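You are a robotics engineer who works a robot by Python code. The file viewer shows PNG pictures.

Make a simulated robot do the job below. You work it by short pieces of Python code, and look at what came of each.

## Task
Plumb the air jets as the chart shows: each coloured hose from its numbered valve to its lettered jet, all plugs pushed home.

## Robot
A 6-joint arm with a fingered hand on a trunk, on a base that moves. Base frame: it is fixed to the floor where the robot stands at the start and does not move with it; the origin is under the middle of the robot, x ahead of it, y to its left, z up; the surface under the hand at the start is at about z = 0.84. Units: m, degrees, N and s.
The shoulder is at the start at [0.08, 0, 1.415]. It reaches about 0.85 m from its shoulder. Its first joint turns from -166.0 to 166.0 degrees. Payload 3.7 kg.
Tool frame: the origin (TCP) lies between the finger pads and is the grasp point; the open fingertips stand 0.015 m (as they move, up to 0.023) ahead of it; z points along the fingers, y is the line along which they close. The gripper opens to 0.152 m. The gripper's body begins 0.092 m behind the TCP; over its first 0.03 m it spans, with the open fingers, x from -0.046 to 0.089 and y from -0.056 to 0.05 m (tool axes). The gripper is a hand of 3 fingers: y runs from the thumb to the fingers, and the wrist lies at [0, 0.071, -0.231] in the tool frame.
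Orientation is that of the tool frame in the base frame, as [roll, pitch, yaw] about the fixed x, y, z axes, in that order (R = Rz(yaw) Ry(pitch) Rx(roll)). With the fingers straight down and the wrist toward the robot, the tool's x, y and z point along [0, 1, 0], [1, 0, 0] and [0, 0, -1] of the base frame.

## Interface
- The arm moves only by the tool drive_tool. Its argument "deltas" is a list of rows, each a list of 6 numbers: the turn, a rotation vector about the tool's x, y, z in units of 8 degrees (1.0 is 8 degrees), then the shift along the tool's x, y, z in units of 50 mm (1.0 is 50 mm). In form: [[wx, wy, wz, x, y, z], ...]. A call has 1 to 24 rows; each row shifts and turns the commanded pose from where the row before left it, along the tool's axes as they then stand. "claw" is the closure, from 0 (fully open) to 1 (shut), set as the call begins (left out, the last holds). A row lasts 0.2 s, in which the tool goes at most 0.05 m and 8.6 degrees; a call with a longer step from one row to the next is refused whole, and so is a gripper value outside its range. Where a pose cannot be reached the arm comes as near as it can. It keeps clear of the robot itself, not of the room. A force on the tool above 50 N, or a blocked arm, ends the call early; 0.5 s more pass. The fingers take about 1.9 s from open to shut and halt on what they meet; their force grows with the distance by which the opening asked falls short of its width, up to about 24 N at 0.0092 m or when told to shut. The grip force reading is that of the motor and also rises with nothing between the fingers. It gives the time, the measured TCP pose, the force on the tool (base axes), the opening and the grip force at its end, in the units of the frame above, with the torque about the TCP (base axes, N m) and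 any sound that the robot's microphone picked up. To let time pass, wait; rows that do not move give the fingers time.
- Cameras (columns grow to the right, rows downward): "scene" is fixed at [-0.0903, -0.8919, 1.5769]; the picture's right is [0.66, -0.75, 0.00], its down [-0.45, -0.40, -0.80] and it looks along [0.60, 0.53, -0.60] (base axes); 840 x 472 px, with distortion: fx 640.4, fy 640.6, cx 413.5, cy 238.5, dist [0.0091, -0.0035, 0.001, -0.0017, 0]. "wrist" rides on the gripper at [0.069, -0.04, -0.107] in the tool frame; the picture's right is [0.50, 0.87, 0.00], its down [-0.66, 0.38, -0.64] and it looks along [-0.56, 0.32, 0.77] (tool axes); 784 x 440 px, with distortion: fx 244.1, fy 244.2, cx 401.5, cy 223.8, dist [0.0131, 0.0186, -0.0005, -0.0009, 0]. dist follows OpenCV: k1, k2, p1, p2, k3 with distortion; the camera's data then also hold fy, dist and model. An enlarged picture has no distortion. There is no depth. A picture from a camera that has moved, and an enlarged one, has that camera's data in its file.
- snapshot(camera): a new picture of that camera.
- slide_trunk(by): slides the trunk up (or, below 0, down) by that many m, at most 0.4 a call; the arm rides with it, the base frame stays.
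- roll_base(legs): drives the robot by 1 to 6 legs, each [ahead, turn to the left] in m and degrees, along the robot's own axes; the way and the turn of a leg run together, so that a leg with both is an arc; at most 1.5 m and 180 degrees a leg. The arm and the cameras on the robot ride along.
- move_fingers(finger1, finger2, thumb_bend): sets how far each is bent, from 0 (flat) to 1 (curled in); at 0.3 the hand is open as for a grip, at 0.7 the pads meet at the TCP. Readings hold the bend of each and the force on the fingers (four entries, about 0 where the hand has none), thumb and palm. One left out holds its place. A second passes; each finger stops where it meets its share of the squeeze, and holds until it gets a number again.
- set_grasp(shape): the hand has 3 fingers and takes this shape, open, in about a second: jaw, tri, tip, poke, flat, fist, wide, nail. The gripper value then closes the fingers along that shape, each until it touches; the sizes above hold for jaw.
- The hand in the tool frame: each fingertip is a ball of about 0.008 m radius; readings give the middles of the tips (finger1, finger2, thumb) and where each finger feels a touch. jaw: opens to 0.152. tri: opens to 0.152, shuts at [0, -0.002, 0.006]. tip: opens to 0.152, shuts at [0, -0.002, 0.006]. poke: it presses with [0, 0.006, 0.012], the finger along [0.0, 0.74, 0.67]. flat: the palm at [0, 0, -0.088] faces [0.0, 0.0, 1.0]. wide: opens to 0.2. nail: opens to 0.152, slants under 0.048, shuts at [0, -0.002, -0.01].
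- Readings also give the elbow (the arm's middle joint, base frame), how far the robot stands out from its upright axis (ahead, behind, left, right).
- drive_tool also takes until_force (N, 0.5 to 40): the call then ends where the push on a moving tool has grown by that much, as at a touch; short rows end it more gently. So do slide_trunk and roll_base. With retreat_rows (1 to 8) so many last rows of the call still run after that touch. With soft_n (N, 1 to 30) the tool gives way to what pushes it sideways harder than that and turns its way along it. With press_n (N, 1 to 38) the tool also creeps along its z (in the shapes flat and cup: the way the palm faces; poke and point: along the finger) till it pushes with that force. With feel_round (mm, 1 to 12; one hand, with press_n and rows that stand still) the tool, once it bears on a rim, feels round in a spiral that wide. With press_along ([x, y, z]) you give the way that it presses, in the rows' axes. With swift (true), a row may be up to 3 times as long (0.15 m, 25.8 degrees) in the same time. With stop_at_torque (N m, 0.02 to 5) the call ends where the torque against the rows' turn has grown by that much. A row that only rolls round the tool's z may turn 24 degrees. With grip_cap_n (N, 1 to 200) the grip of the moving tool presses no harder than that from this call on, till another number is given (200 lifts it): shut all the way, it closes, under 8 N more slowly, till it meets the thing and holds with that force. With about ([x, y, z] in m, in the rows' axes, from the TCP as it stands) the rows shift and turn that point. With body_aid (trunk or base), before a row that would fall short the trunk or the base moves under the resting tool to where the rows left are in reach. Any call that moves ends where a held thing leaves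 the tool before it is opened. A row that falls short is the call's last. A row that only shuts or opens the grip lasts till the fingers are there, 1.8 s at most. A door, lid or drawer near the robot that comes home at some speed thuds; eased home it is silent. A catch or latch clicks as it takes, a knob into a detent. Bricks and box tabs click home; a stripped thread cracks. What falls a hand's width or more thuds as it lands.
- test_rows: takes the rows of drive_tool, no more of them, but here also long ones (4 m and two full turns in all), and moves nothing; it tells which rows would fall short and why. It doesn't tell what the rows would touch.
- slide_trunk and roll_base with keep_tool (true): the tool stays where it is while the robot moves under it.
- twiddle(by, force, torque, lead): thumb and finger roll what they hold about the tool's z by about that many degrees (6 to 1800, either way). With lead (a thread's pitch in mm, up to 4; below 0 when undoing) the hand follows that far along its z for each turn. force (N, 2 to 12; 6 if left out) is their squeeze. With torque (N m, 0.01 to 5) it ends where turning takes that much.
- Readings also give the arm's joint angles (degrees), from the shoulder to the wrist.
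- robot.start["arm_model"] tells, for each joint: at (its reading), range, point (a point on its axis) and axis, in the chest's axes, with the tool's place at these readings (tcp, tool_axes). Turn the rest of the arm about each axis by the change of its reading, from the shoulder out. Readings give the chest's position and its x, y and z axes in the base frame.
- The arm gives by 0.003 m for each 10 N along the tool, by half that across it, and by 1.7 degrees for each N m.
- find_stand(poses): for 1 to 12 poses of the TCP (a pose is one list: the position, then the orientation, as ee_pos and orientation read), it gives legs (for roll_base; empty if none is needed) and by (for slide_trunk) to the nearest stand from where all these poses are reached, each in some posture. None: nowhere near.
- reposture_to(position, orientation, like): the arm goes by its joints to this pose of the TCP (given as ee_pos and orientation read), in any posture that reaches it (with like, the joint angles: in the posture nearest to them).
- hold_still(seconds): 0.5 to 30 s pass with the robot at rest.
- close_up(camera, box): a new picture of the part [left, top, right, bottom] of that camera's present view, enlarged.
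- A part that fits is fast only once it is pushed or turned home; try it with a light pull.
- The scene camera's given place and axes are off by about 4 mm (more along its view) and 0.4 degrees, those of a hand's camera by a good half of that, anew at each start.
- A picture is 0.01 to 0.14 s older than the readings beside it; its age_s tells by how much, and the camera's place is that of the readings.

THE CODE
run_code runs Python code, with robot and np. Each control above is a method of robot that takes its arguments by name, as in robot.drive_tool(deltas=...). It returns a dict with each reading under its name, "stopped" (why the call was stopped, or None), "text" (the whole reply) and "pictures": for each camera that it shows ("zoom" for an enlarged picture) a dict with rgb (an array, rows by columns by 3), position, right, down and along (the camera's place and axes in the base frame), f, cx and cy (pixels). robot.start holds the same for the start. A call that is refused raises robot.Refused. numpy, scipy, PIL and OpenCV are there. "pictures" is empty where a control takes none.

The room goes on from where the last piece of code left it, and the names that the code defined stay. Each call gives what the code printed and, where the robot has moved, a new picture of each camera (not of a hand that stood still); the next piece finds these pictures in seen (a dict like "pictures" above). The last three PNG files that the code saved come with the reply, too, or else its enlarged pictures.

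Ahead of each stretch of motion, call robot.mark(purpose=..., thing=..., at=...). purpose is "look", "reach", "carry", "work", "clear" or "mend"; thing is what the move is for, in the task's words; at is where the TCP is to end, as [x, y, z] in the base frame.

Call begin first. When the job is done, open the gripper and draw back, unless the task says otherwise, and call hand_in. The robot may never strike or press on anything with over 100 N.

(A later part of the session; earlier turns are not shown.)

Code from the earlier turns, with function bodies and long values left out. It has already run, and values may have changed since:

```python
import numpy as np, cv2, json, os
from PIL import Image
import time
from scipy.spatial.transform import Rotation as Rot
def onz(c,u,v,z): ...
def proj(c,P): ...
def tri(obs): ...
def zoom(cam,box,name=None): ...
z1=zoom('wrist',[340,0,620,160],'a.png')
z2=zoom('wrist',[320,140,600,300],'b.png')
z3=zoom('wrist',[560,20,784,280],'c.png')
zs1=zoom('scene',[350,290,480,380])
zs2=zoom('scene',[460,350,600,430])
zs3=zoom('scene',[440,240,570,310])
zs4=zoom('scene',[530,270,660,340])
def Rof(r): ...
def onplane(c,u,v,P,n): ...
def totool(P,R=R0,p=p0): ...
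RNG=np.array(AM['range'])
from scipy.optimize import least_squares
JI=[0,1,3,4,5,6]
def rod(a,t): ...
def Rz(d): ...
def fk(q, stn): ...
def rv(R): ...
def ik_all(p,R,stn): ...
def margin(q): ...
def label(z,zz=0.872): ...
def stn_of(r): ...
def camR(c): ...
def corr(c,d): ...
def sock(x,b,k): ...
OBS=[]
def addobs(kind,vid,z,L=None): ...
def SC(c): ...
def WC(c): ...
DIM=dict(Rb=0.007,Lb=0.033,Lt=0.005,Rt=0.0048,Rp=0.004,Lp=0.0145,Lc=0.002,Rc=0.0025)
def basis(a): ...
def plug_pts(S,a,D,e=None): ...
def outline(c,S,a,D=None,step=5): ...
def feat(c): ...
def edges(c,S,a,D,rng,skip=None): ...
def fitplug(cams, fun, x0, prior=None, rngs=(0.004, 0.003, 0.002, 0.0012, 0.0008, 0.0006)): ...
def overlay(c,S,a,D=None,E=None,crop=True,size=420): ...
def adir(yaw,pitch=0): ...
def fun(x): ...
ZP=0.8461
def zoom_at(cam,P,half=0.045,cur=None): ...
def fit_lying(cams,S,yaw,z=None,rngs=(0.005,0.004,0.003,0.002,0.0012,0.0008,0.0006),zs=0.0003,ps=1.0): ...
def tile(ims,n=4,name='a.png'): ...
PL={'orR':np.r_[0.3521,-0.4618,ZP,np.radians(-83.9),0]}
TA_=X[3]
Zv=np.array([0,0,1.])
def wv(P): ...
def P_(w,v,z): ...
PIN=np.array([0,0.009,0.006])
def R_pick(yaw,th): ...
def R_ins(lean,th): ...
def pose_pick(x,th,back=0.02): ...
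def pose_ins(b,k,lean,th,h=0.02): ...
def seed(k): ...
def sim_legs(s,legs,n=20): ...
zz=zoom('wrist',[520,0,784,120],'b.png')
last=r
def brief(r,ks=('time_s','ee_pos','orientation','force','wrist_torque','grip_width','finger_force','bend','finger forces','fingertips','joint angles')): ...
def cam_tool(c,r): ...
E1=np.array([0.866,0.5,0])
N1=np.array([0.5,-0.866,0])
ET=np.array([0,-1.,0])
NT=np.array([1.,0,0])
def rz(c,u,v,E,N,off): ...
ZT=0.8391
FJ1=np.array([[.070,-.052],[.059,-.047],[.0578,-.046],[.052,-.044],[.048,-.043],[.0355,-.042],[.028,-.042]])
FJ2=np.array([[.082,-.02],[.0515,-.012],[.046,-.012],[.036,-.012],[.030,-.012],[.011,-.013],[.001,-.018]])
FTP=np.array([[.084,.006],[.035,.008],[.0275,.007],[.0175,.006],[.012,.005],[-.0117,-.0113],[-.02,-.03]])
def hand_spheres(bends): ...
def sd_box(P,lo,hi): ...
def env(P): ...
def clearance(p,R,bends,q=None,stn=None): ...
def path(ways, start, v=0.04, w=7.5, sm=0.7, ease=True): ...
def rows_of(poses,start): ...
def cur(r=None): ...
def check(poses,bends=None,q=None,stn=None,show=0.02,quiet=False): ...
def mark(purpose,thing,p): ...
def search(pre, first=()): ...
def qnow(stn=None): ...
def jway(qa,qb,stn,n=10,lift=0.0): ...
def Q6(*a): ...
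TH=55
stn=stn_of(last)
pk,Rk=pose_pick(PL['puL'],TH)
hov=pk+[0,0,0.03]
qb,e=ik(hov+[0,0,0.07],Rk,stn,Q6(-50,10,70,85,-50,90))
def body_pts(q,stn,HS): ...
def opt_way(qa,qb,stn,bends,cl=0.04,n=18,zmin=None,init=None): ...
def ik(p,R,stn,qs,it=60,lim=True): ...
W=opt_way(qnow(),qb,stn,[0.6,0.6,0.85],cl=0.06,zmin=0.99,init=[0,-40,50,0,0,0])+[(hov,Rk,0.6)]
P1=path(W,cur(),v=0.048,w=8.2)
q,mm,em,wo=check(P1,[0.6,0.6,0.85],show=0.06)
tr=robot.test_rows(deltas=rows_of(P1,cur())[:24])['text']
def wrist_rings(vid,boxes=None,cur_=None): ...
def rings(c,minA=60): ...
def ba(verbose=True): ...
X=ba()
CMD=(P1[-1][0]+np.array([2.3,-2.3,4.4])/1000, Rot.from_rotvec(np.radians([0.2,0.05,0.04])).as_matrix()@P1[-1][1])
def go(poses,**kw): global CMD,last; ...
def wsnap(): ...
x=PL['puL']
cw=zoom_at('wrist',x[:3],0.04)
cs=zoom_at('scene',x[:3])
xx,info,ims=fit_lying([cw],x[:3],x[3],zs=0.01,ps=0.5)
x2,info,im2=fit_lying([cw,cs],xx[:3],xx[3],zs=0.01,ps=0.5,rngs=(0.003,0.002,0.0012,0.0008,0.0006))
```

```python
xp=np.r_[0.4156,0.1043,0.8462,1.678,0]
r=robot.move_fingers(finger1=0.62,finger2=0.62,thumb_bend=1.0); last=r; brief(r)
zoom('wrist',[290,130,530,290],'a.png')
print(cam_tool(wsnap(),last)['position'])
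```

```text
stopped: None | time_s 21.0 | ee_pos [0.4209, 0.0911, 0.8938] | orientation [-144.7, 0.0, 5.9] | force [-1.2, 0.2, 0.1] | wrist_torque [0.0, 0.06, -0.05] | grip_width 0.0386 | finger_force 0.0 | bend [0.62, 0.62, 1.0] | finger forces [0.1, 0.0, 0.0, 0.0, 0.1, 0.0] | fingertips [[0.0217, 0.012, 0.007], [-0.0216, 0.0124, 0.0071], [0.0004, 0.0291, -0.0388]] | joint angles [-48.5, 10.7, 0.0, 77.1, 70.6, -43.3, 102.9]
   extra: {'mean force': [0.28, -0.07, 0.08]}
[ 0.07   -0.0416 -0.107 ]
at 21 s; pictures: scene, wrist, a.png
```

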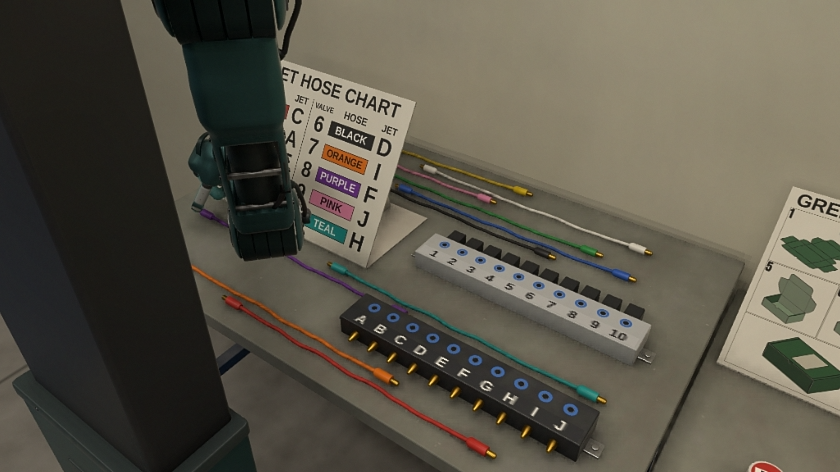

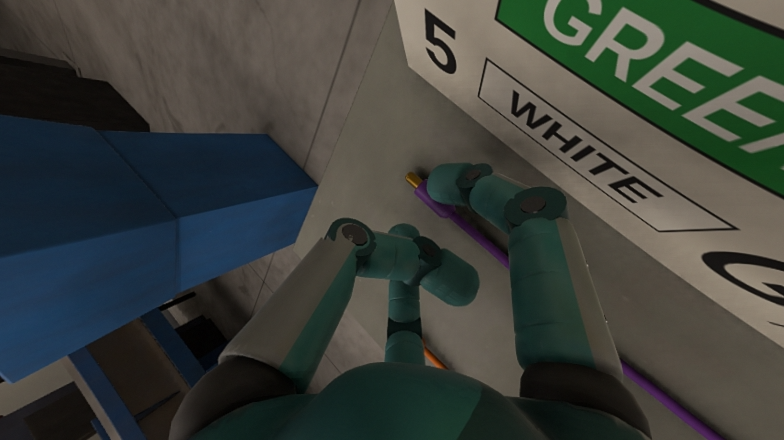

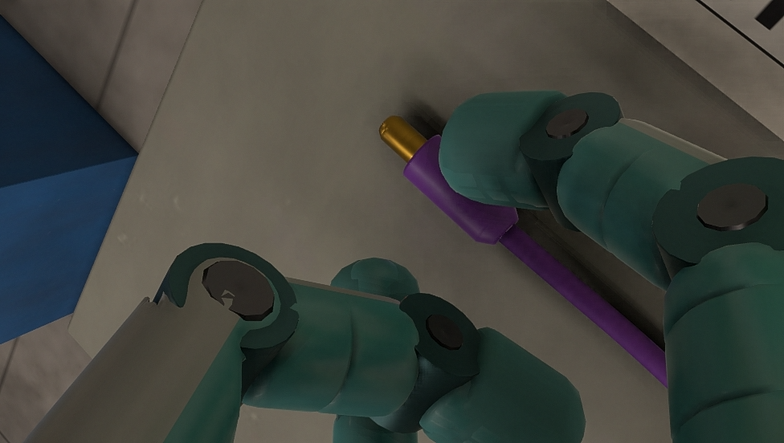

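```python
cz=cam_tool(WC(zoom('wrist',[290,130,530,290])),last)
print('thumb',rz(cz,238,291,ET,NT,0.0125),rz(cz,445,331,ET,NT,0.0105),'f1',rz(cz,733,206,E1,N1,0.0125),rz(cz,567,123,E1,N1,0.0105))
FJ1[-1]=[0.021,-0.044]; FJ2[-1]=[-0.007,-0.024]; FTP[-1]=[-0.029,-0.039]
def campose(c=None):
    # tool pose as the hand camera's data give it
    c=c or wsnap(); R=Rof(last); return np.array(c['position'])-R@CT0, R
CT0=np.array([0.0703,-0.0403,-0.1071])
pc,Rc=campose(); print('camera-based minus reading',pc-cur()[0],'minus cmd',pc-CMD[0])
off=0.5*(pc+cur()[0])-CMD[0]
pk,Rk=pose_pick(xp,TH,0.020)
tips=np.array(last['fingertips'][:2])@Rk.T+pk; print('tip z above table',tips[:,2]-(xp[2]-0.007))
a=pk-off+[0,0,0.0045]
Pd=path([(a+[0,0,0.015],Rk),(a,Rk,0.5)],CMD,v=0.025,sm=0.5); check(Pd)
mark('reach','purple hose plug',pk)
go(Pd)
Pd=[(a+[0,0,-0.0015*(i+1)],Rk) for i in range(5)]
r=go(Pd,until_force=2.0); print(r['text'])
zoom('wrist',[290,130,530,290],'a.png')
```

```text
thumb [ 0.0285 -0.0459] [-0.0054 -0.0351] f1 [ 0.0533 -0.0452] [ 0.0407 -0.0111]
camera-based minus reading [-0.0004  0.0011  0.0007] minus cmd [0.0017 0.0015 0.0019]
tip z above table [0.0065 0.0061]
rows 3 ikerr 0.0000 margin 67 (2, [-49, 11, 69, 78, -41, 92]) max dq 4 end [-49, 11, 69, 78, -41, 92] {'table': (0.002, 'f1.tip', 2), 'chart': (0.0193, 'f1.0', 2), 'chartfoot': (0.0193, 'f1.1', 2)}
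  err mm [-0.2  3.2  1.8] deg [ 0.3   0.03 -0.24]
stopped: None | time_s 22.1 | ee_pos [0.4152, 0.0906, 0.863] | force [0.4, 0.3, 1.4] | wrist_torque [0.03, 0.0, 0.01] | bend [0.62, 0.62, 1.0] | finger forces [0.5, 0.6, 0.0, 0.0, 0.0, 0.0] | joint angles [-48.9, 11.4, 0.0, 68.8, 78.8, -40.9, 92.0] | chest position [0.1496, -0.396, 1.4164]
   extra: {'touch': [[0.0175, 0.0155, 0.0152], [-0.017, 0.015, 0.0161], None], "joints allow a turn about the tool's z of": [30.0, -300.0]}
  err mm [0.3 1.9 8. ] deg [ 0.4   0.04 -0.24]
stopped: stopped in row 3: the force on the tool changed by as much as was asked; the commanded pose now lies on the row's line, as far along as the tool got | time_s 23.3 | ee_pos [0.4157, 0.0893, 0.8617] | force [0.0, 0.8, 1.9] | wrist_torque [0.01, 0.02, 0.02] | bend [0.62, 0.62, 1.0] | finger forces [1.1, 1.2, 0.1, 0.1, 0.0, 0.0] | joint angles [-49.1, 11.2, 0.0, 69.1, 78.6, -40.8, 92.3] | chest position [0.1498, -0.3959, 1.4164]
   extra: {'touch': [[0.0172, 0.0165, 0.0164], [-0.017, 0.0163, 0.0156], None], "joints allow a turn about the tool's z of": [30.0, -300.0], 'stopped in row 3': "the force on the tool changed by as much as was asked; the commanded pose now lies on the row's line, as far along as the tool got"}
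time_s: 23.3
ee_pos: [0.4157, 0.0893, 0.8617]
orientation: [-144.6, 0.0, 5.9]
force: [0.0, 0.8, 1.9]
wrist_torque: [0.01, 0.02, 0.02]
grip_width: 0.0387
finger_force: 1.0
shape: fingers
bend: [0.62, 0.62, 1.0]
finger forces: [1.1, 1.2, 0.1, 0.1, 0.0, 0.0]
fingertips: [[0.0212, 0.0118, 0.0074], [-0.0207, 0.0118, 0.0066], [-0.0013, 0.0301, -0.0383]]
touch: [[0.0172, 0.0165, 0.0164], [-0.017, 0.0163, 0.0156], -]
joint angles: [-49.1, 11.2, 0.0, 69.1, 78.6, -40.8, 92.3]
elbow: [0.2891, -0.3062, 1.0864]
joints allow a turn about the tool's z of: [30.0, -300.0]
trunk travel left (down, up): [-0.777, 0.063]
robot x, y, heading: [0.1515, -0.397, 5.6]
stands out: [0.405, 0.268, 0.468, 0.304]
chest position: [0.1498, -0.3959, 1.4164]
chest axes: [[0.9956, 0.0939, 0.0001], [-0.0939, 0.9956, 0.0001], [-0.0001, -0.0001, 1.0]]
stopped in row 3: the force on the tool changed by as much as was asked; the commanded pose now lies on the row's line, as far along as the tool got
at 23 s; pictures: scene, wrist, a.png
```

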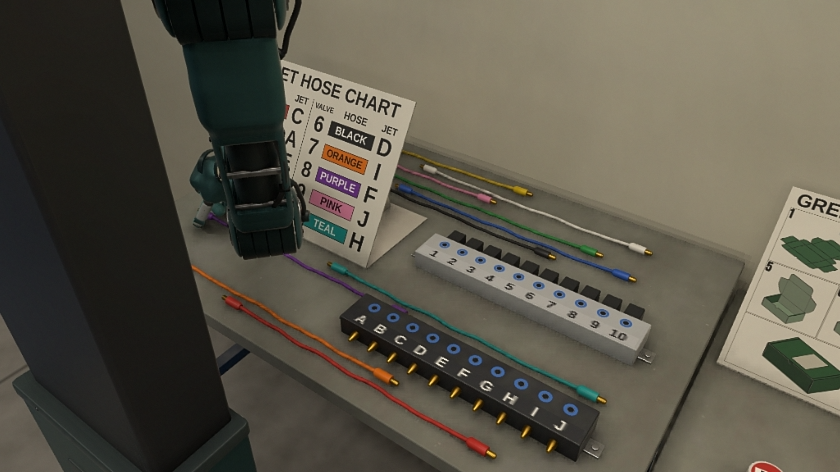

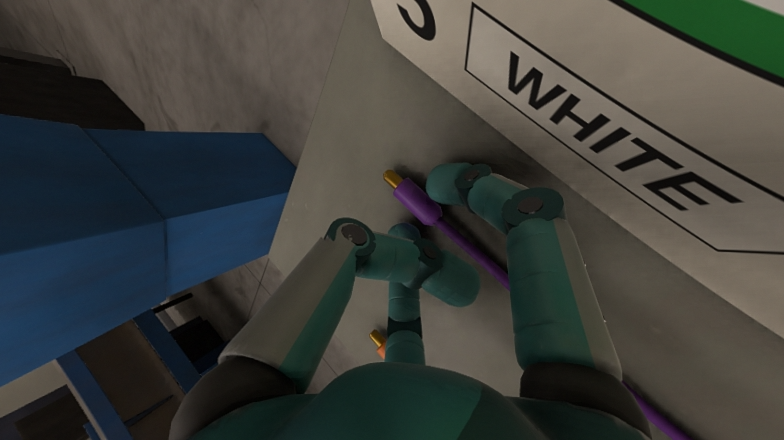

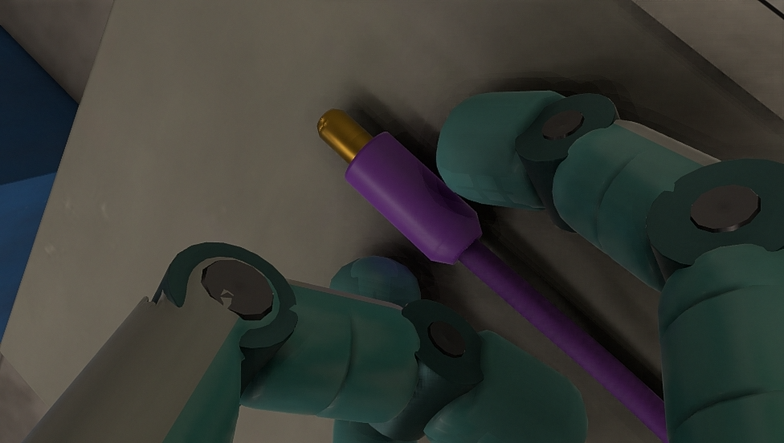

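```python
def tool_cam(box=(310,130,500,270)):
    z=zoom('wrist',list(box)); c=WC(z); pc,Rc=campose(z); o={k:v for k,v in c.items() if k!='_F'}
    # constant mount in the tool frame
    o['position']=CTP.copy(); o['right'],o['down'],o['along']=CTR[:,0],CTR[:,1],CTR[:,2]; return o,c
a_=np.array([-0.5567,0.3214,0.7660]); r_=np.array([0.5,0.866,0]); CTR0=np.stack([r_,np.cross(a_,r_),a_],1); U_,_,V_=np.linalg.svd(CTR0); CTR0=U_@V_
def set_mount():
    global CTP,CTR
    CTP=CT0+CTR0@X[15:18]; CTR=CTR0@Rot.from_rotvec(X[18:21]).as_matrix()
set_mount()
def axis_t(th,sk):
    th=np.radians(th); sk=np.radians(sk); return np.array([np.sin(sk),-np.sin(th)*np.cos(sk),np.cos(th)*np.cos(sk)])
def inhand(x0=None,rngs=(0.004,0.003,0.002,0.0012,0.0008,0.0006),prior=None,name='a.png',ref=None,mask=None):
    ct,cwld=tool_cam(); ct['ref']=ref; ct['mask']=mask
    if x0 is None: x0=np.r_[PIN+axis_t(TH,0)*0.02+[0,0.001,0.0015],TH,0]
    f=lambda x:(x[:3],axis_t(x[3],x[4]),DIM)
    x,info=fitplug([ct],f,x0,prior=prior,rngs=rngs)
    im=overlay(ct,*f(x),E=info['E'][0],size=475); Image.fromarray(np.hstack([im,cv2.resize(ct['rgb'],(840,475))])).save(name)
    a=axis_t(x[3],x[4]); s=(x[:3]-PIN)@a; print('in hand: shoulder',x[:3],'theta %.1f skew %.1f'%tuple(x[3:]),'pinch back %.4f'%s,'axis-pinch',x[:3]-a*s-PIN,info['n'],'med %.3f'%info['med'])
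    return x
h0=inhand(name='b.png')
mark('reach','purple hose plug',cur()[0])
r=robot.move_fingers(finger1=0.78,finger2=0.78); last=r; brief(r)
h1=inhand(h0)
```

```text
in hand: shoulder [ 0.0036 -0.0035  0.0194] theta 53.1 skew -0.9 pinch back 0.0180 axis-pinch [0.0039 0.0019 0.0026] [106] med 0.085
stopped: None | time_s 24.2 | ee_pos [0.4151, 0.0892, 0.861] | orientation [-144.7, 0.0, 5.9] | force [1.0, 0.1, -0.3] | wrist_torque [0.01, -0.01, 0.0] | grip_width 0.037 | finger_force 0.4 | bend [0.66, 0.66, 1.0] | finger forces [0.1, 0.2, 0.0, 0.0, 0.0, 0.1] | fingertips [[0.0144, 0.008, 0.0058], [-0.0148, 0.0077, 0.0056], [-0.0013, 0.0301, -0.0383]] | joint angles [-49.1, 11.2, 0.0, 68.8, 78.8, -40.7, 92.0]
   extra: {'mean force': [-0.06, -0.19, 0.52]}
in hand: shoulder [ 0.0006 -0.0048  0.0185] theta 53.9 skew -1.8 pinch back 0.0185 axis-pinch [0.0012 0.0012 0.0017] [91] med 0.077
at 24 s; pictures: scene, wrist, b.png, a.png
```

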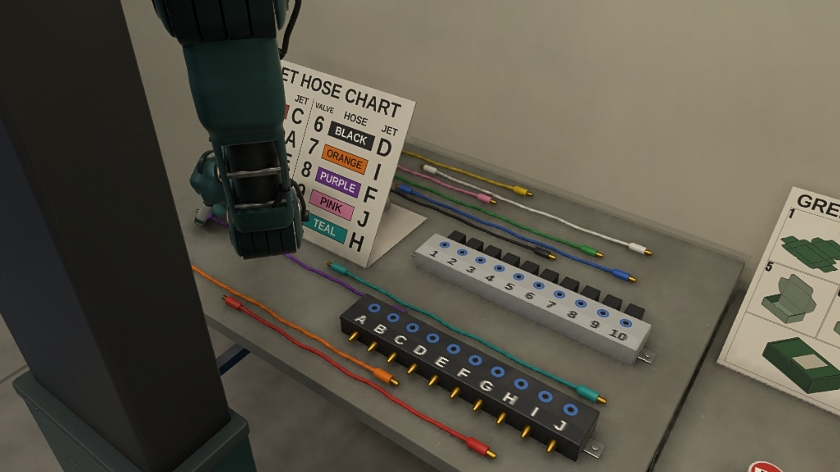

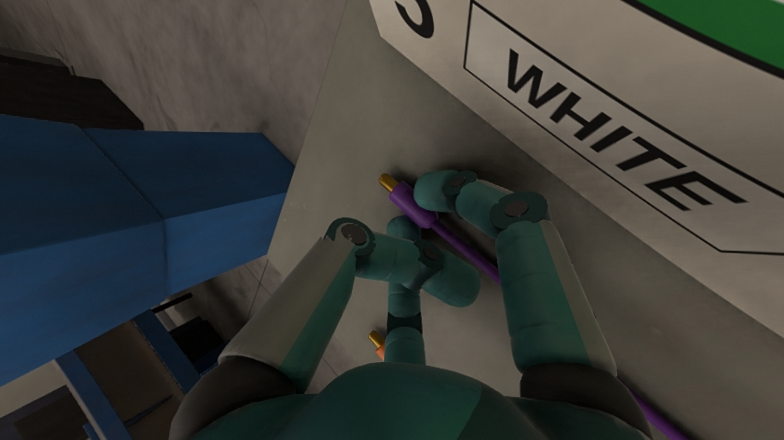

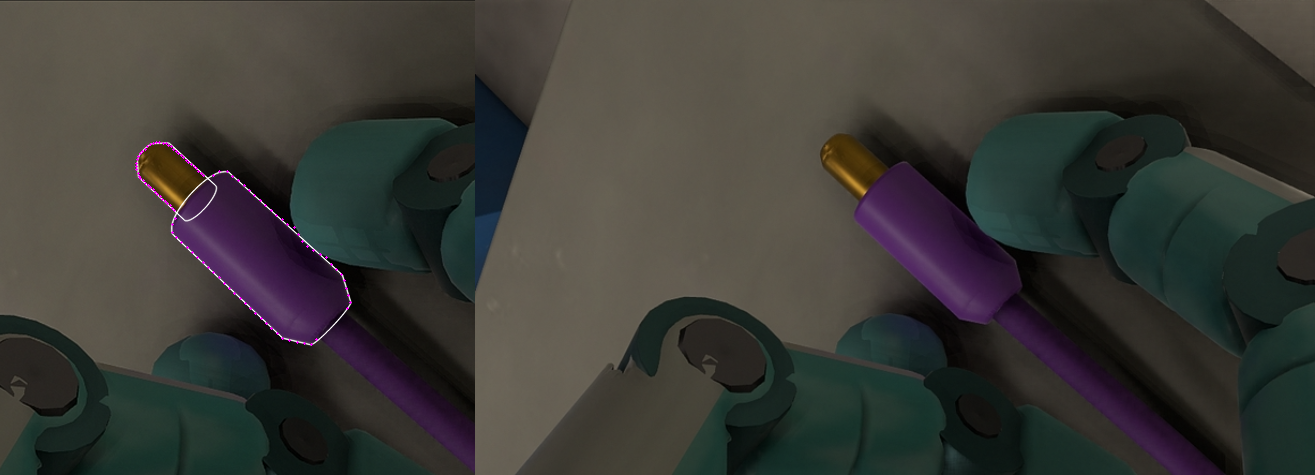

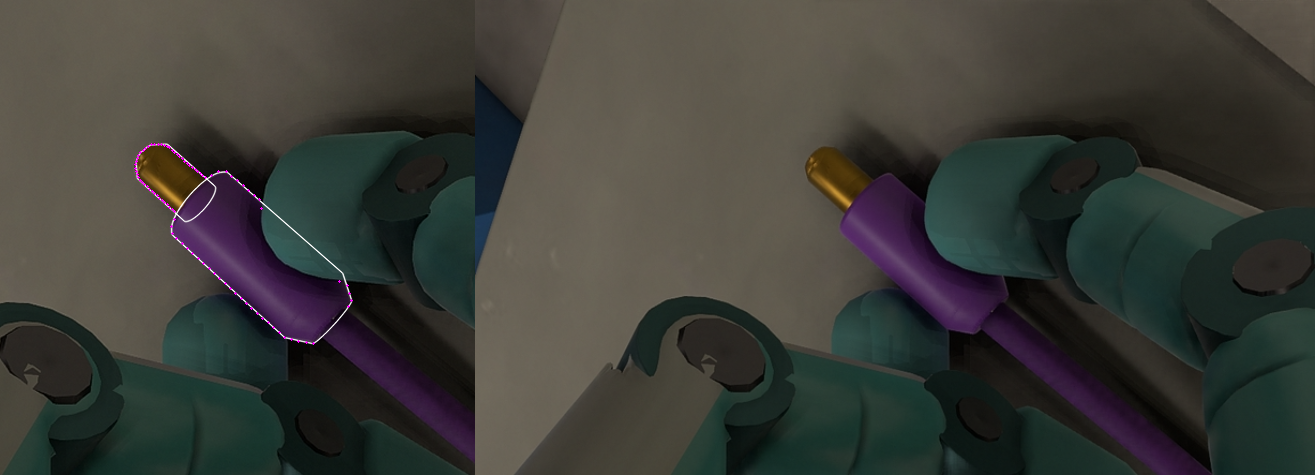

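```python
r=robot.move_fingers(finger1=0.78,finger2=0.78); last=r; print(r['text'])
h1=inhand(h1)
```

```text
time_s: 25.3
ee_pos: [0.4153, 0.0894, 0.8611]
orientation: [-144.7, 0.0, 5.9]
force: [0.3, -1.0, 0.2]
mean force: [0.22, -0.04, 0.03]
wrist_torque: [-0.01, -0.01, 0.0]
grip_width: 0.0378
finger_force: 9.7
shape: fingers
bend: [0.69, 0.68, 1.0]
finger forces: [9.9, 9.6, 0.0, 0.1, 0.0, 0.0]
fingertips: [[0.0106, 0.0058, 0.0038], [-0.0106, 0.0073, 0.0036], [0.0001, 0.0291, -0.0416]]
touch: [[0.005, 0.0082, 0.0081], [-0.0058, 0.0073, 0.0064], -]
joint angles: [-49.1, 11.2, 0.0, 68.8, 78.8, -40.7, 92.0]
elbow: [0.2896, -0.3061, 1.0865]
trunk travel left (down, up): [-0.777, 0.063]
robot x, y, heading: [0.1515, -0.397, 5.6]
stands out: [0.405, 0.268, 0.468, 0.304]
chest position: [0.1499, -0.3957, 1.4164]
chest axes: [[0.9956, 0.0939, 0.0], [-0.0939, 0.9956, -0.0001], [0.0, 0.0001, 1.0]]
in hand: shoulder [ 0.0002 -0.0055  0.0181] theta 55.9 skew -2.3 pinch back 0.0188 axis-pinch [0.001  0.001  0.0016] [87] med 0.131
at 25 s; pictures: scene, wrist, a.png
```

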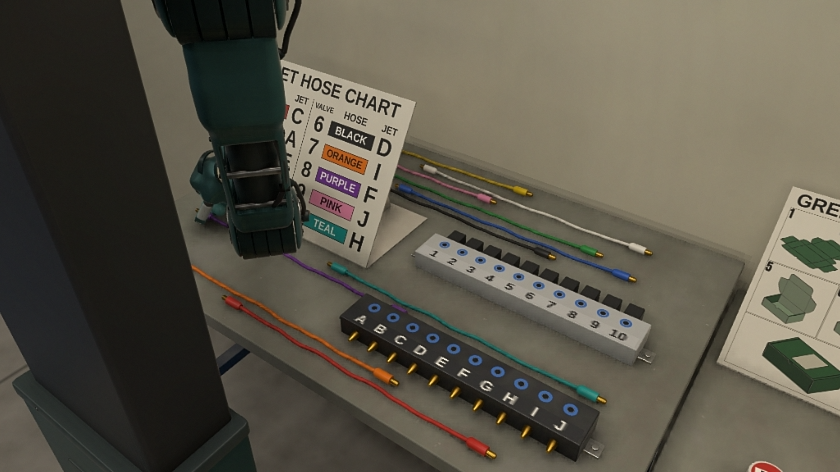

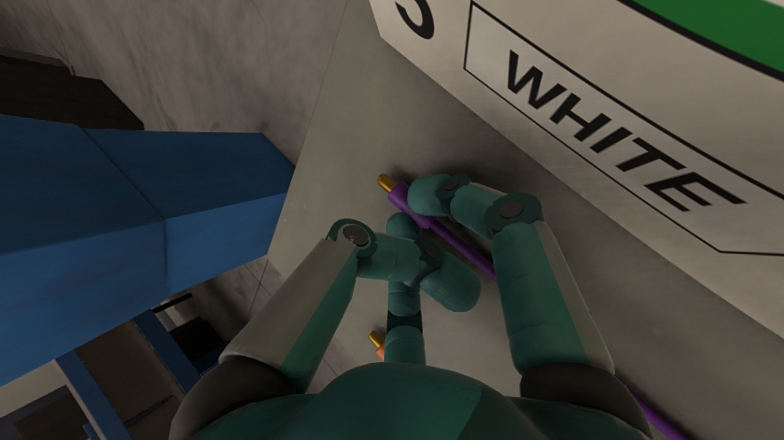

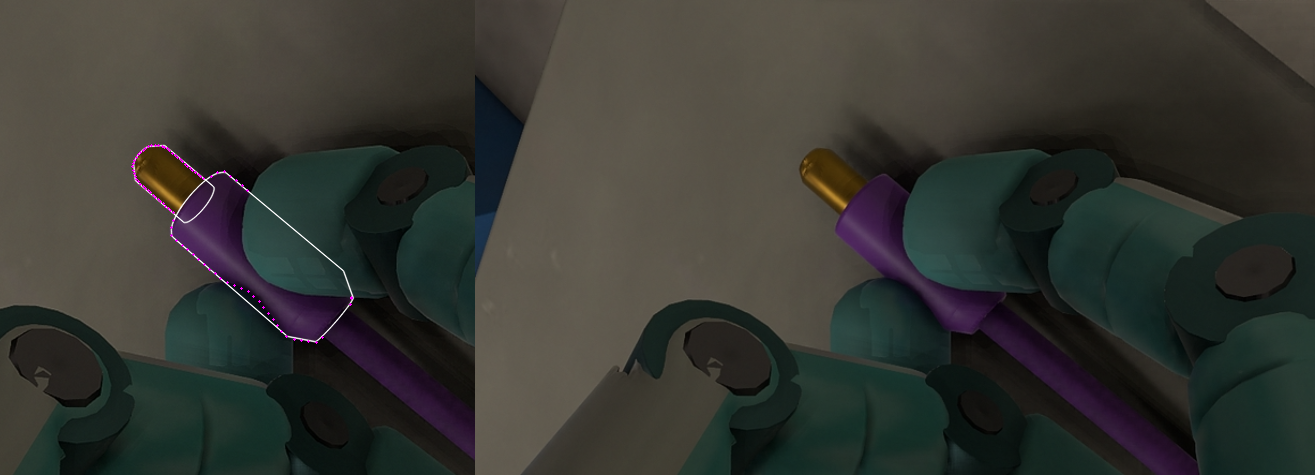

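```python
mark('reach','purple hose plug',cur()[0]-[0,0,0.004])
r=robot.move_fingers(finger1=0.652,finger2=0.652); last=r; brief(r)
a=CMD[0].copy(); av=adir(xp[3])
r=go([(a+[0,0,-0.0015*(i+1)]-av*0.0005*min(i+1,3),Rk) for i in range(5)],until_force=3.5)
h1=inhand(h1,name='b.png')
r=robot.move_fingers(finger1=0.9,finger2=0.9); last=r; brief(r)
h1=inhand(h1)
```

```text
stopped: None | time_s 26.6 | ee_pos [0.4153, 0.0894, 0.8611] | orientation [-144.7, 0.0, 5.9] | force [-0.1, -0.4, 0.5] | wrist_torque [0.03, -0.01, -0.01] | grip_width 0.0401 | finger_force 0.1 | bend [0.65, 0.65, 1.0] | finger forces [0.0, 0.0, 0.0, 0.0, 0.0, 0.0] | fingertips [[0.0161, 0.009, 0.0066], [-0.016, 0.0085, 0.006], [-0.0011, 0.0289, -0.0432]] | joint angles [-49.1, 11.2, 0.0, 68.8, 78.8, -40.7, 92.0]
   extra: {'mean force': [-0.07, 0.11, -0.04]}
  err mm [-0.2 -0.3  6.4] deg [-0.41  0.06  0.36]
stopped: stopped in row 4: the force on the tool changed by as much as was asked; the commanded pose now lies on the row's line, as far along as the tool got | time_s 27.8 | ee_pos [0.4157, 0.0875, 0.8606] | force [-1.0, 0.9, 3.5] | wrist_torque [0.01, 0.01, -0.02] | bend [0.64, 0.65, 1.0] | finger forces [1.4, 1.8, 0.0, 0.1, 0.0, 0.0] | joint angles [-48.9, 11.5, 0.0, 68.9, 77.5, -41.6, 93.0] | chest position [0.15, -0.3962, 1.4153]
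   extra: {'touch': [[0.0131, 0.0132, 0.016], [-0.0106, 0.0119, 0.0168], None], "joints allow a turn about the tool's z of": [30.0, -300.0], 'stopped in row 4': "the force on the tool changed by as much as was asked; the commanded pose now lies on the row's line, as far along as the tool got"}
in hand: shoulder [ 0.0019 -0.0056  0.0185] theta 54.3 skew -0.8 pinch back 0.0191 axis-pinch [0.0022 0.0009 0.0013] [100] med 0.074
stopped: None | time_s 28.9 | ee_pos [0.4149, 0.0876, 0.8583] | orientation [-145.5, 0.1, 6.3] | force [0.0, -0.5, -0.5] | wrist_torque [-0.01, 0.02, 0.0] | grip_width 0.0381 | finger_force 6.8 | bend [0.67, 0.68, 1.0] | finger forces [7.2, 6.6, 0.0, 0.1, 0.0, 0.0] | fingertips [[0.0122, 0.0069, 0.0051], [-0.0112, 0.0069, 0.0054], [0.0001, 0.0295, -0.0406]] | joint angles [-48.9, 11.5, 0.0, 68.6, 77.8, -41.5, 92.7]
   extra: {'mean force': [-0.01, -0.42, 1.27], 'touch': [[0.0072, 0.0079, 0.0068], [-0.0075, 0.0089, 0.0066], None]}
in hand: shoulder [ 0.0016 -0.0072  0.0178] theta 55.5 skew 0.3 pinch back 0.0200 axis-pinch [0.0015 0.0003 0.0004] [90] med 0.110
at 29 s; pictures: scene, wrist, b.png, a.png
```

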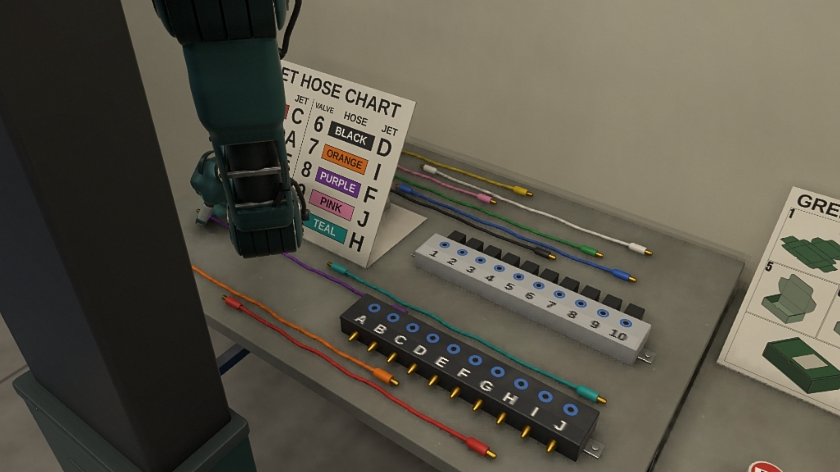

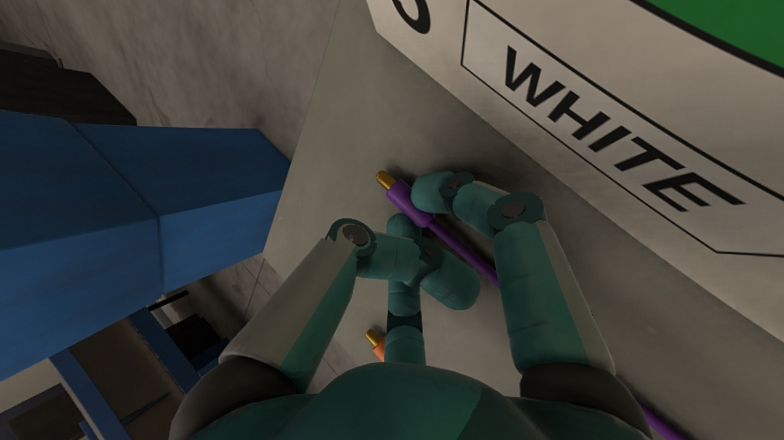

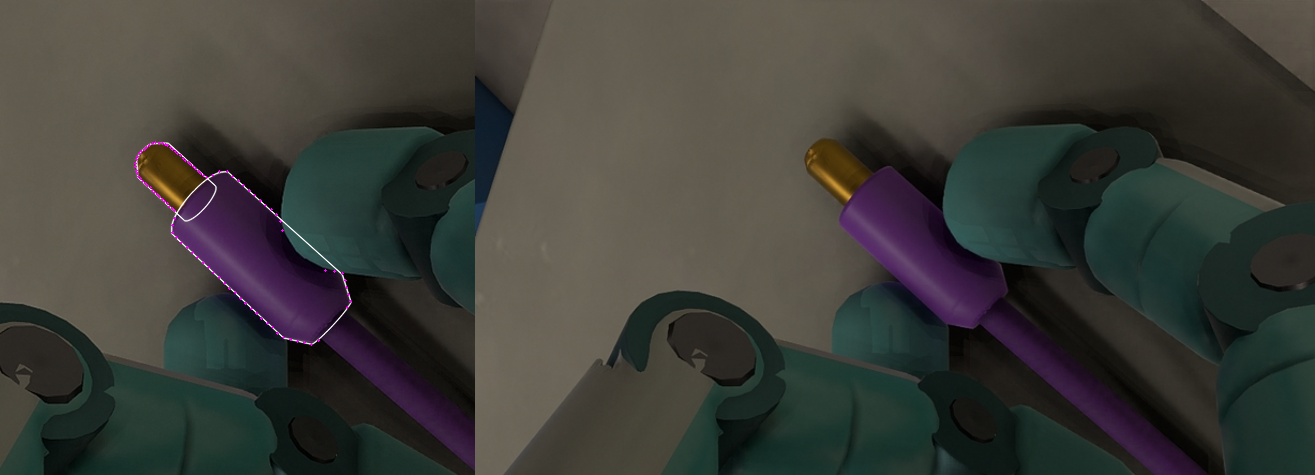

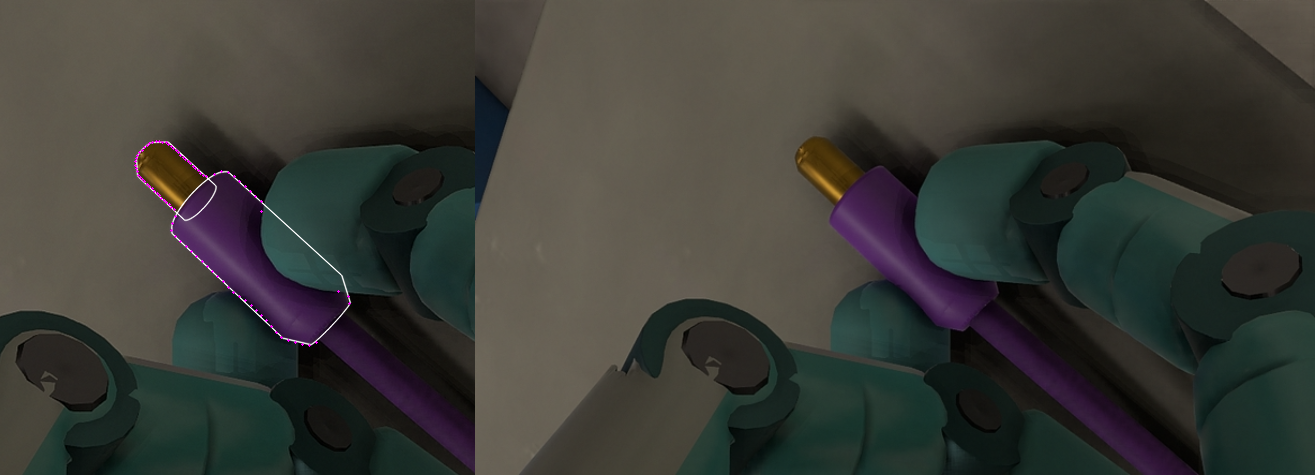

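```python
r=robot.move_fingers(finger1=0.9,finger2=0.9); last=r; brief(r)
CMD=cur(); p,R=CMD
up=p+P_(-0.02,0.07,0.16)
Pl=path([(p+[0,0,0.025],R,0.5),(up,R)],CMD,v=0.035); check(Pl)
mark('carry','purple hose plug',pose_ins(0,5,TA_+np.pi,TH)[0])
go(Pl)
h1=inhand(h1)
```

```text
stopped: None | time_s 29.9 | ee_pos [0.415, 0.0878, 0.8586] | orientation [-145.5, 0.1, 6.3] | force [0.2, 0.3, 0.4] | wrist_torque [0.04, -0.01, 0.0] | grip_width 0.0386 | finger_force 9.7 | bend [0.68, 0.68, 1.0] | finger forces [10.4, 9.9, 0.0, 0.0, 0.0, 0.0] | fingertips [[0.0122, 0.0069, 0.0051], [-0.0122, 0.0073, 0.0038], [0.0009, 0.0288, -0.0426]] | joint angles [-48.9, 11.5, 0.0, 68.6, 77.8, -41.5, 92.7]
   extra: {'mean force': [0.26, -0.25, 0.15], 'touch': [[0.0063, 0.0072, 0.0078], [-0.0066, 0.008, 0.0057], None]}
rows 7 ikerr 0.0000 margin 30 (6, [-43, 1, 117, 53, -64, 133]) max dq 10 end [-43, 1, 117, 53, -64, 133] {'table': (0.0149, 'f1.tip', 0)}
  err mm [-1.2 -1.7  1.8] deg [-0.01  0.1   0.  ]
stopped: None | time_s 31.9 | ee_pos [0.4011, 0.0144, 1.0204] | force [-0.2, -0.7, 0.0] | wrist_torque [0.0, 0.01, -0.02] | bend [0.68, 0.68, 1.0] | finger forces [9.9, 9.6, 0.0, 0.0, 0.0, 0.0] | joint angles [-42.7, 1.2, 0.0, 117.5, 53.0, -64.3, 133.5] | chest position [0.1491, -0.3951, 1.4149]
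   extra: {'touch': [[0.0071, 0.0079, 0.0069], [-0.0073, 0.0081, 0.006], None], "joints allow a turn about the tool's z of": [30.0, -80.0]}
in hand: shoulder [ 0.0004 -0.0077  0.0188] theta 61.9 skew 2.0 pinch back 0.0207 axis-pinch [-0.0003  0.0016  0.003 ] [92] med 0.066
at 32 s; pictures: scene, wrist, a.png
```

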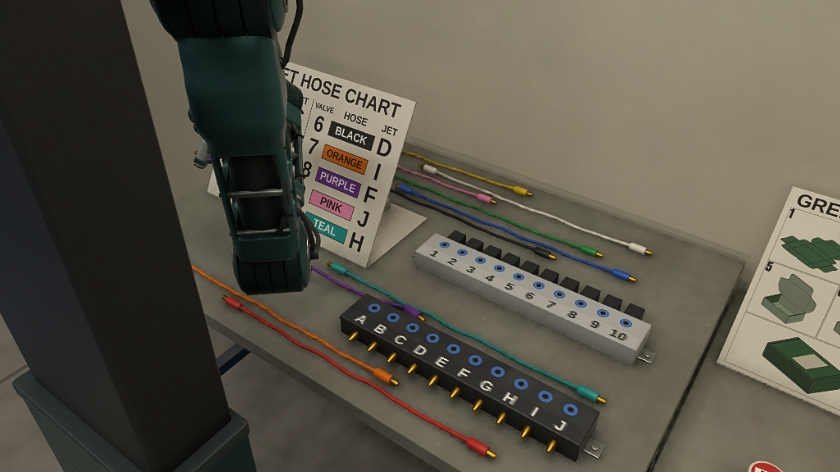

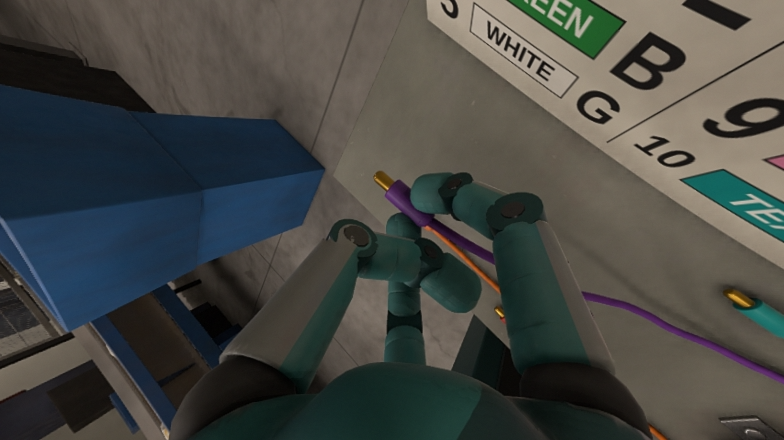

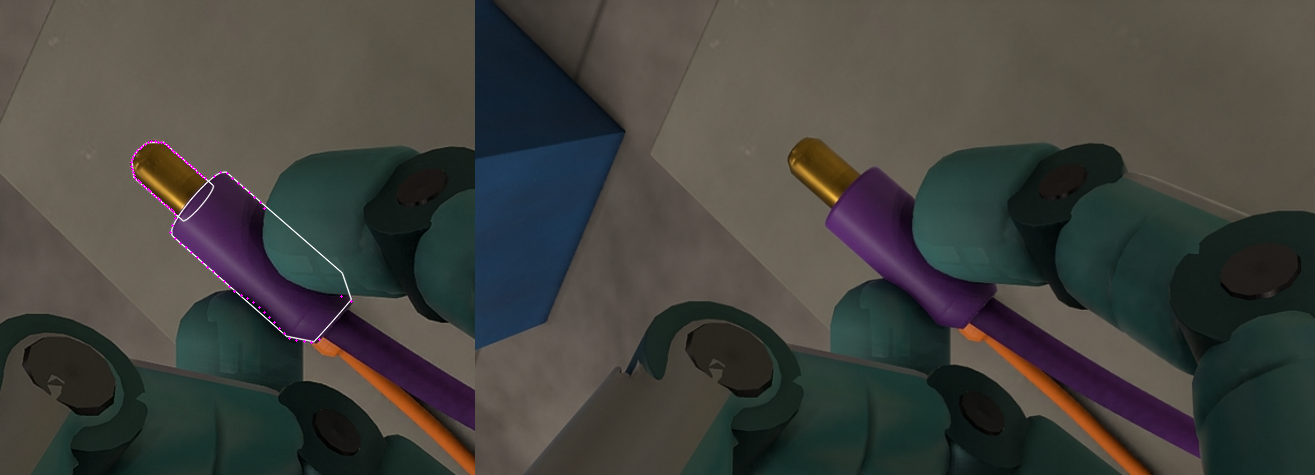

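```python
cw=WC(zoom('wrist',[400,170,784,420],'a.png')); cs=SC(zoom('scene',[290,240,450,340],'b.png'))
p,R=cur(); rear=p+R@(h1[:3]-axis_t(h1[3],h1[4])*0.03); print('rear',wv(rear))
hsv=cv2.cvtColor(cw['rgb'],cv2.COLOR_RGB2HSV); m=(hsv[...,0]>130)&(hsv[...,0]<160)&(hsv[...,1]>90)
Rr=onz(cs,630,375,ZP); print('R plug about',wv(Rr))
n=np.cross(Rr-rear,Zv); n/=np.linalg.norm(n)
for u in range(60,784,30):
    v=np.nonzero(m[:,u])[0]
    if len(v)>3: print(u,int(v.mean()),wv(onplane(cw,u,v.mean(),rear,n)),wv(onz(cw,u,v.mean(),ZT+0.003)))
```

```text
rear [0.3999 0.0397 1.0059]
R plug about [0.424  0.449  0.8461]
60 43 [0.3981 0.0101 1.0138] [ 0.2924 -0.0488  0.8421]
90 52 [0.3986 0.0181 1.0055] [ 0.3052 -0.024   0.8421]
120 88 [0.3996 0.0345 1.0106] [0.3005 0.0118 0.8421]
150 102 [0.4002 0.0445 1.0051] [0.3092 0.0363 0.8421]
180 122 [0.4008 0.0561 1.0024] [0.3142 0.0624 0.8421]
210 139 [0.4015 0.0671 0.9977] [0.3209 0.0856 0.8421]
240 155 [0.4021 0.0783 0.993 ] [0.3274 0.1077 0.8421]
420 226 [0.4066 0.1546 0.9392] [0.3741 0.2065 0.8421]
450 233 [0.4076 0.1713 0.9235] [0.3828 0.218  0.8421]
480 241 [0.4087 0.1894 0.9077] [0.3904 0.2296 0.8421]
510 255 [0.4097 0.2073 0.8964] [0.3956 0.2432 0.8421]
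540 273 [0.4107 0.224  0.8908] [0.3985 0.2588 0.8421]
570 286 [0.4119 0.2439 0.8779] [0.4035 0.271  0.8421]
600 298 [0.4132 0.2659 0.8628] [0.4087 0.2823 0.8421]
630 314 [0.4144 0.2867 0.8519] [0.4124 0.2949 0.8421]
660 329 [0.4157 0.3084 0.8406] [0.416  0.3071 0.8421]
690 343 [0.4171 0.3327 0.8262] [0.4199 0.3181 0.8421]
720 362 [0.4183 0.3523 0.8201] [0.422  0.3312 0.8421]
750 383 [0.4193 0.3702 0.8167] [0.4235 0.3446 0.8421]
780 402 [0.4204 0.3893 0.8116] [0.4253 0.3571 0.8421]
at 32 s; pictures: a.png, b.png
```

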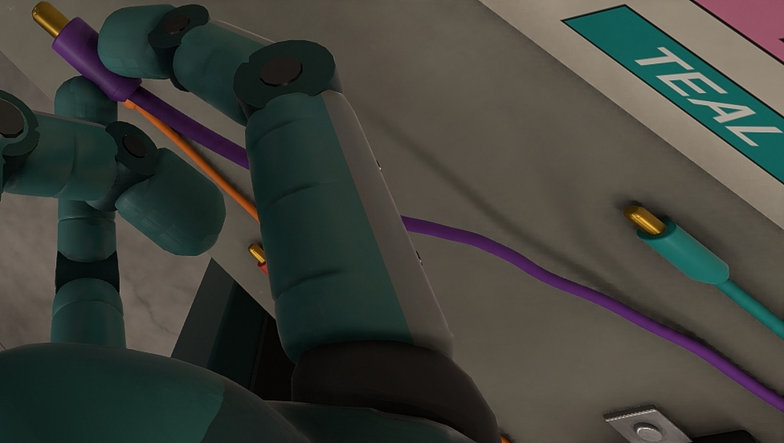

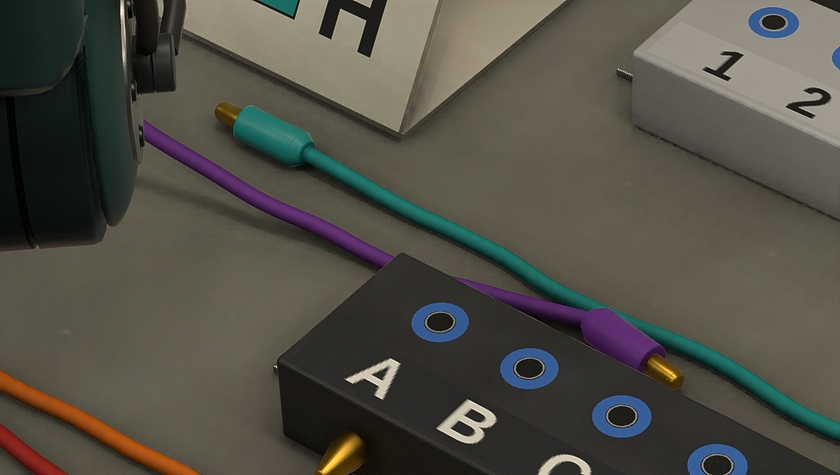

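```python
from scipy.linalg.lapack import dgtsv
from PIL import ImageDraw
NH=20; LH=0.442
SEG=np.r_[0.021,0.022,[LH/NH]*NH,0.022,0.021]           # pin tip .. pin tip, in w,v,z
RAD=np.r_[0.004,0.007,0.007,[0.003]*(NH-1),0.007,0.007,0.004]
HP=dict(Lg=0.105,mp=0.2,mu=0.6,damp=4.0)   # mp: plug mass as metres of hose
BOXES=[([0.347,0.374,0.5],[0.404,0.769,0.8765]),([0.547,0.372,0.5],[0.603,0.767,0.8765]),([0.6,0.385,0.5],[0.632,0.75,0.872]),([0.238,-0.152,0.5],[0.92,2.0,0.8393]),([0.925,-1,0],[1.2,2,2]),([0.328,0.39,0.5],[0.35,0.745,0.862])]
BLO=np.array([b[0] for b in BOXES]);BHI=np.array([b[1] for b in BOXES])
ca_,sa_=np.cos(np.radians(29.5)),np.sin(np.radians(29.5))
def contact(Q):
    cen=(BLO+BHI)/2; hal=(BHI-BLO)/2; rel=Q[:,None,:]-cen; d=np.abs(rel)-hal; dp=np.maximum(d,0); L=np.linalg.norm(dp,axis=2); sd=L+np.minimum(d.max(2),0)
    j=sd.argmin(1); i=np.arange(len(Q)); dd=d[i,j]; n=dp[i,j].copy(); ins=L[i,j]==0
    n[ins,dd[ins].argmax(1)]=1; n*=np.sign(rel[i,j]); n/=np.linalg.norm(n,axis=1)[:,None]; s=sd[i,j]
    dw=Q[:,0]-0.487; dz=Q[:,2]-0.841; a=dw*ca_-dz*sa_; b=dw*sa_+dz*ca_
    m=(Q[:,1]<0.303)&(b<0.305)&(np.abs(a)<0.02)&(np.abs(a)<s)
    if m.any(): s=s.copy(); s[m]=np.abs(a[m]); n[m]=np.sign(a[m])[:,None]*np.array([ca_,0,-sa_])
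    return s,n
def plugnodes(S,a): return np.array([S+a*0.013,S-a*0.008,S-a*0.030])
def simulate(Q,traj,other=None,T_end=1.0,dt=0.0008,hp=None,rec=0.2):
    # Q nodes (held end first); traj: list of (t,S,a) in w,v,z; other: (S,a) if the far end is plugged
    hp=hp or HP; Q=Q.copy(); n=len(Q); V=np.zeros_like(Q); m=np.full(n,LH/NH); m[:3]=m[-3:]=hp['mp']/3; m[2]+=0.011; m[-3]+=0.011
    w=1/m; w[:3]=0
    if other is not None: w[-3:]=0; Q[-3:]=plugnodes(*other)[::-1]
    kb=np.full(n-2,hp['Lg']**3*9.81/(LH/NH)**3); kb[0]*=4; kb[-1]*=4; kb[1]*=2; kb[-2]*=2
    ts=np.array([t[0] for t in traj]); K=np.array([plugnodes(t[1],t[2]) for t in traj]).reshape(len(ts),9); out=[]; N=int((ts[-1]+T_end)/dt)
    tt=np.arange(N)*dt; KK=np.stack([np.interp(tt,ts,K[:,j]) for j in range(9)],1).reshape(N,3,3); lo=2; hi=n-1-(2 if other is not None else 0); g=np.array([0,0,-9.81])
    for k in range(N):
        E=np.diff(Q,axis=0)/SEG[:,None]*(LH/NH); C=(E[1:]-E[:-1])*kb[:,None]; F=np.zeros_like(Q); F[:-2]-=C; F[1:-1]+=2*C; F[2:]-=C
        V+=dt*(F*w[:,None]+g*(w>0)[:,None]); V*=1-hp['damp']*dt; V[1:-1]+=0.02*(V[2:]+V[:-2]-2*V[1:-1])*(w[1:-1]>0)[:,None]
        Qn=Q+dt*V; Qn[:3]=KK[k]
        E=np.diff(Qn[lo:hi+1],axis=0); L=np.linalg.norm(E,axis=1); t=E/L[:,None]; ww=w[lo:hi+1]; od=-ww[1:-1]*(t[1:]*t[:-1]).sum(1)
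        lam=dgtsv(od,ww[:-1]+ww[1:]+1e-3,od.copy(),L-SEG[lo:hi])[3]; G=t*lam[:,None]; Qn[lo:hi]+=G*ww[:-1,None]; Qn[lo+1:hi+1]-=G*ww[1:,None]
        if k%3==0: s0,nn=contact(Qn); Qr=Qn.copy()
        pen=RAD-(s0+((Qn-Qr)*nn).sum(1)); c=(pen>0)&(w>0)
        if c.any():
            Qn[c]+=nn[c]*pen[c,None]; D=Qn[c]-Q[c]; D-=nn[c]*(D*nn[c]).sum(1)[:,None]; Qn[c]-=D*np.minimum(1,hp['mu']*pen[c]/(np.linalg.norm(D,axis=1)+1e-12))[:,None]
        V=(Qn-Q)/dt; Q=Qn
        if k%int(rec/dt)==0: out.append(Q.copy())
    return Q,out
def straight(S,a):
    s=np.r_[0,np.cumsum(SEG)]-0.013; Q=S-np.outer(s,a); Q[:,2]=0.8393+RAD; return Q
def draw(curves,name='a.png',arms=()):
    k=800; im=Image.new('RGB',(900,620+400),(235,235,235)); d=ImageDraw.Draw(im)
    T=lambda P:(float((P[1]+0.2)*k),float((0.95-P[0])*k)); Sd=lambda P:(float((P[1]+0.2)*k),float(1010-(P[2]-0.83)*k))
    for lo,hi in BOXES[:4]+[([0.487,-0.13,0.84],[0.636,0.303,1.1])]:
        a,b=T(lo),T(hi); d.rectangle([a[0],b[1],b[0],a[1]],outline=(90,90,90)); a,b=Sd([lo[0],lo[1],0.83]),Sd(hi); d.rectangle([a[0],b[1],b[0],a[1]],outline=(150,150,150))
    for b in (0,1):
        for j in range(10):
            x,y=T(wv(sock(X,b,j))); d.ellipse([x-6,y-6,x+6,y+6],outline=(0,0,255))
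    for Q,col,wd in curves:
        for f in (T,Sd):
            d.line([f(p) for p in Q],fill=col,width=wd); d.line([f(p) for p in Q[-3:]],fill=col,width=wd*3); d.line([f(p) for p in Q[:3]],fill=col,width=wd*2)
    im.save(name)
def plug_of(p,R,h): return wv(p+R@h[:3]), wv(R@axis_t(h[3],h[4]))
def traj_of(poses,start,h): return [(0.2*i,)+plug_of(p,R,h) for i,(p,R) in enumerate([start]+list(poses))]
hn=np.r_[0,-0.0075,0.018,57,0]
start0=(np.array([0.415,0.0878,0.8586]),Pl[0][1]); tr=traj_of(Pl,start0,hn); Q0=straight(tr[0][1],np.array([0,-1.,0]))
obs=np.array([[.0445,1.005],[.056,1.002],[.067,.998],[.078,.993],[.155,.939],[.171,.9235],[.189,.908],[.207,.896],[.224,.891],[.244,.878],[.266,.863],[.287,.852]])
for Lg in (0.07,0.09,0.11,0.14):
    t0=time.time(); Q,_=simulate(Q0,tr,hp=dict(HP,Lg=Lg)); print(Lg,round(time.time()-t0,1),'z err',np.round((np.interp(obs[:,0],Q[:,1],Q[:,2])-obs[:,1])*1000),'far tip',Q[-1],'was',Q0[-1])
```

```text
0.07 0.4 z err [  0.  -1.  -5. -11. -61. -58. -52. -47. -46. -35. -21. -10.] far tip [0.4217 0.4532 0.8458] was [0.4217 0.4539 0.8433]
0.09 0.3 z err [  1.   1.  -1.  -3. -49. -48. -45. -42. -43. -33. -20. -10.] far tip [0.4217 0.4561 0.8461] was [0.4217 0.4539 0.8433]
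0.11 0.3 z err [  1.   2.   2.   1. -29. -31. -31. -31. -35. -29. -18.  -9.] far tip [0.4207 0.4616 0.8462] was [0.4217 0.4539 0.8433]
0.14 0.4 z err [  1.   3.   4.   5.  -2.  -3.  -5.  -8. -15. -14.  -8.  -3.] far tip [0.421  0.4698 0.8481] was [0.4217 0.4539 0.8433]
at 32 s; pictures: none, as the robot has not moved
```

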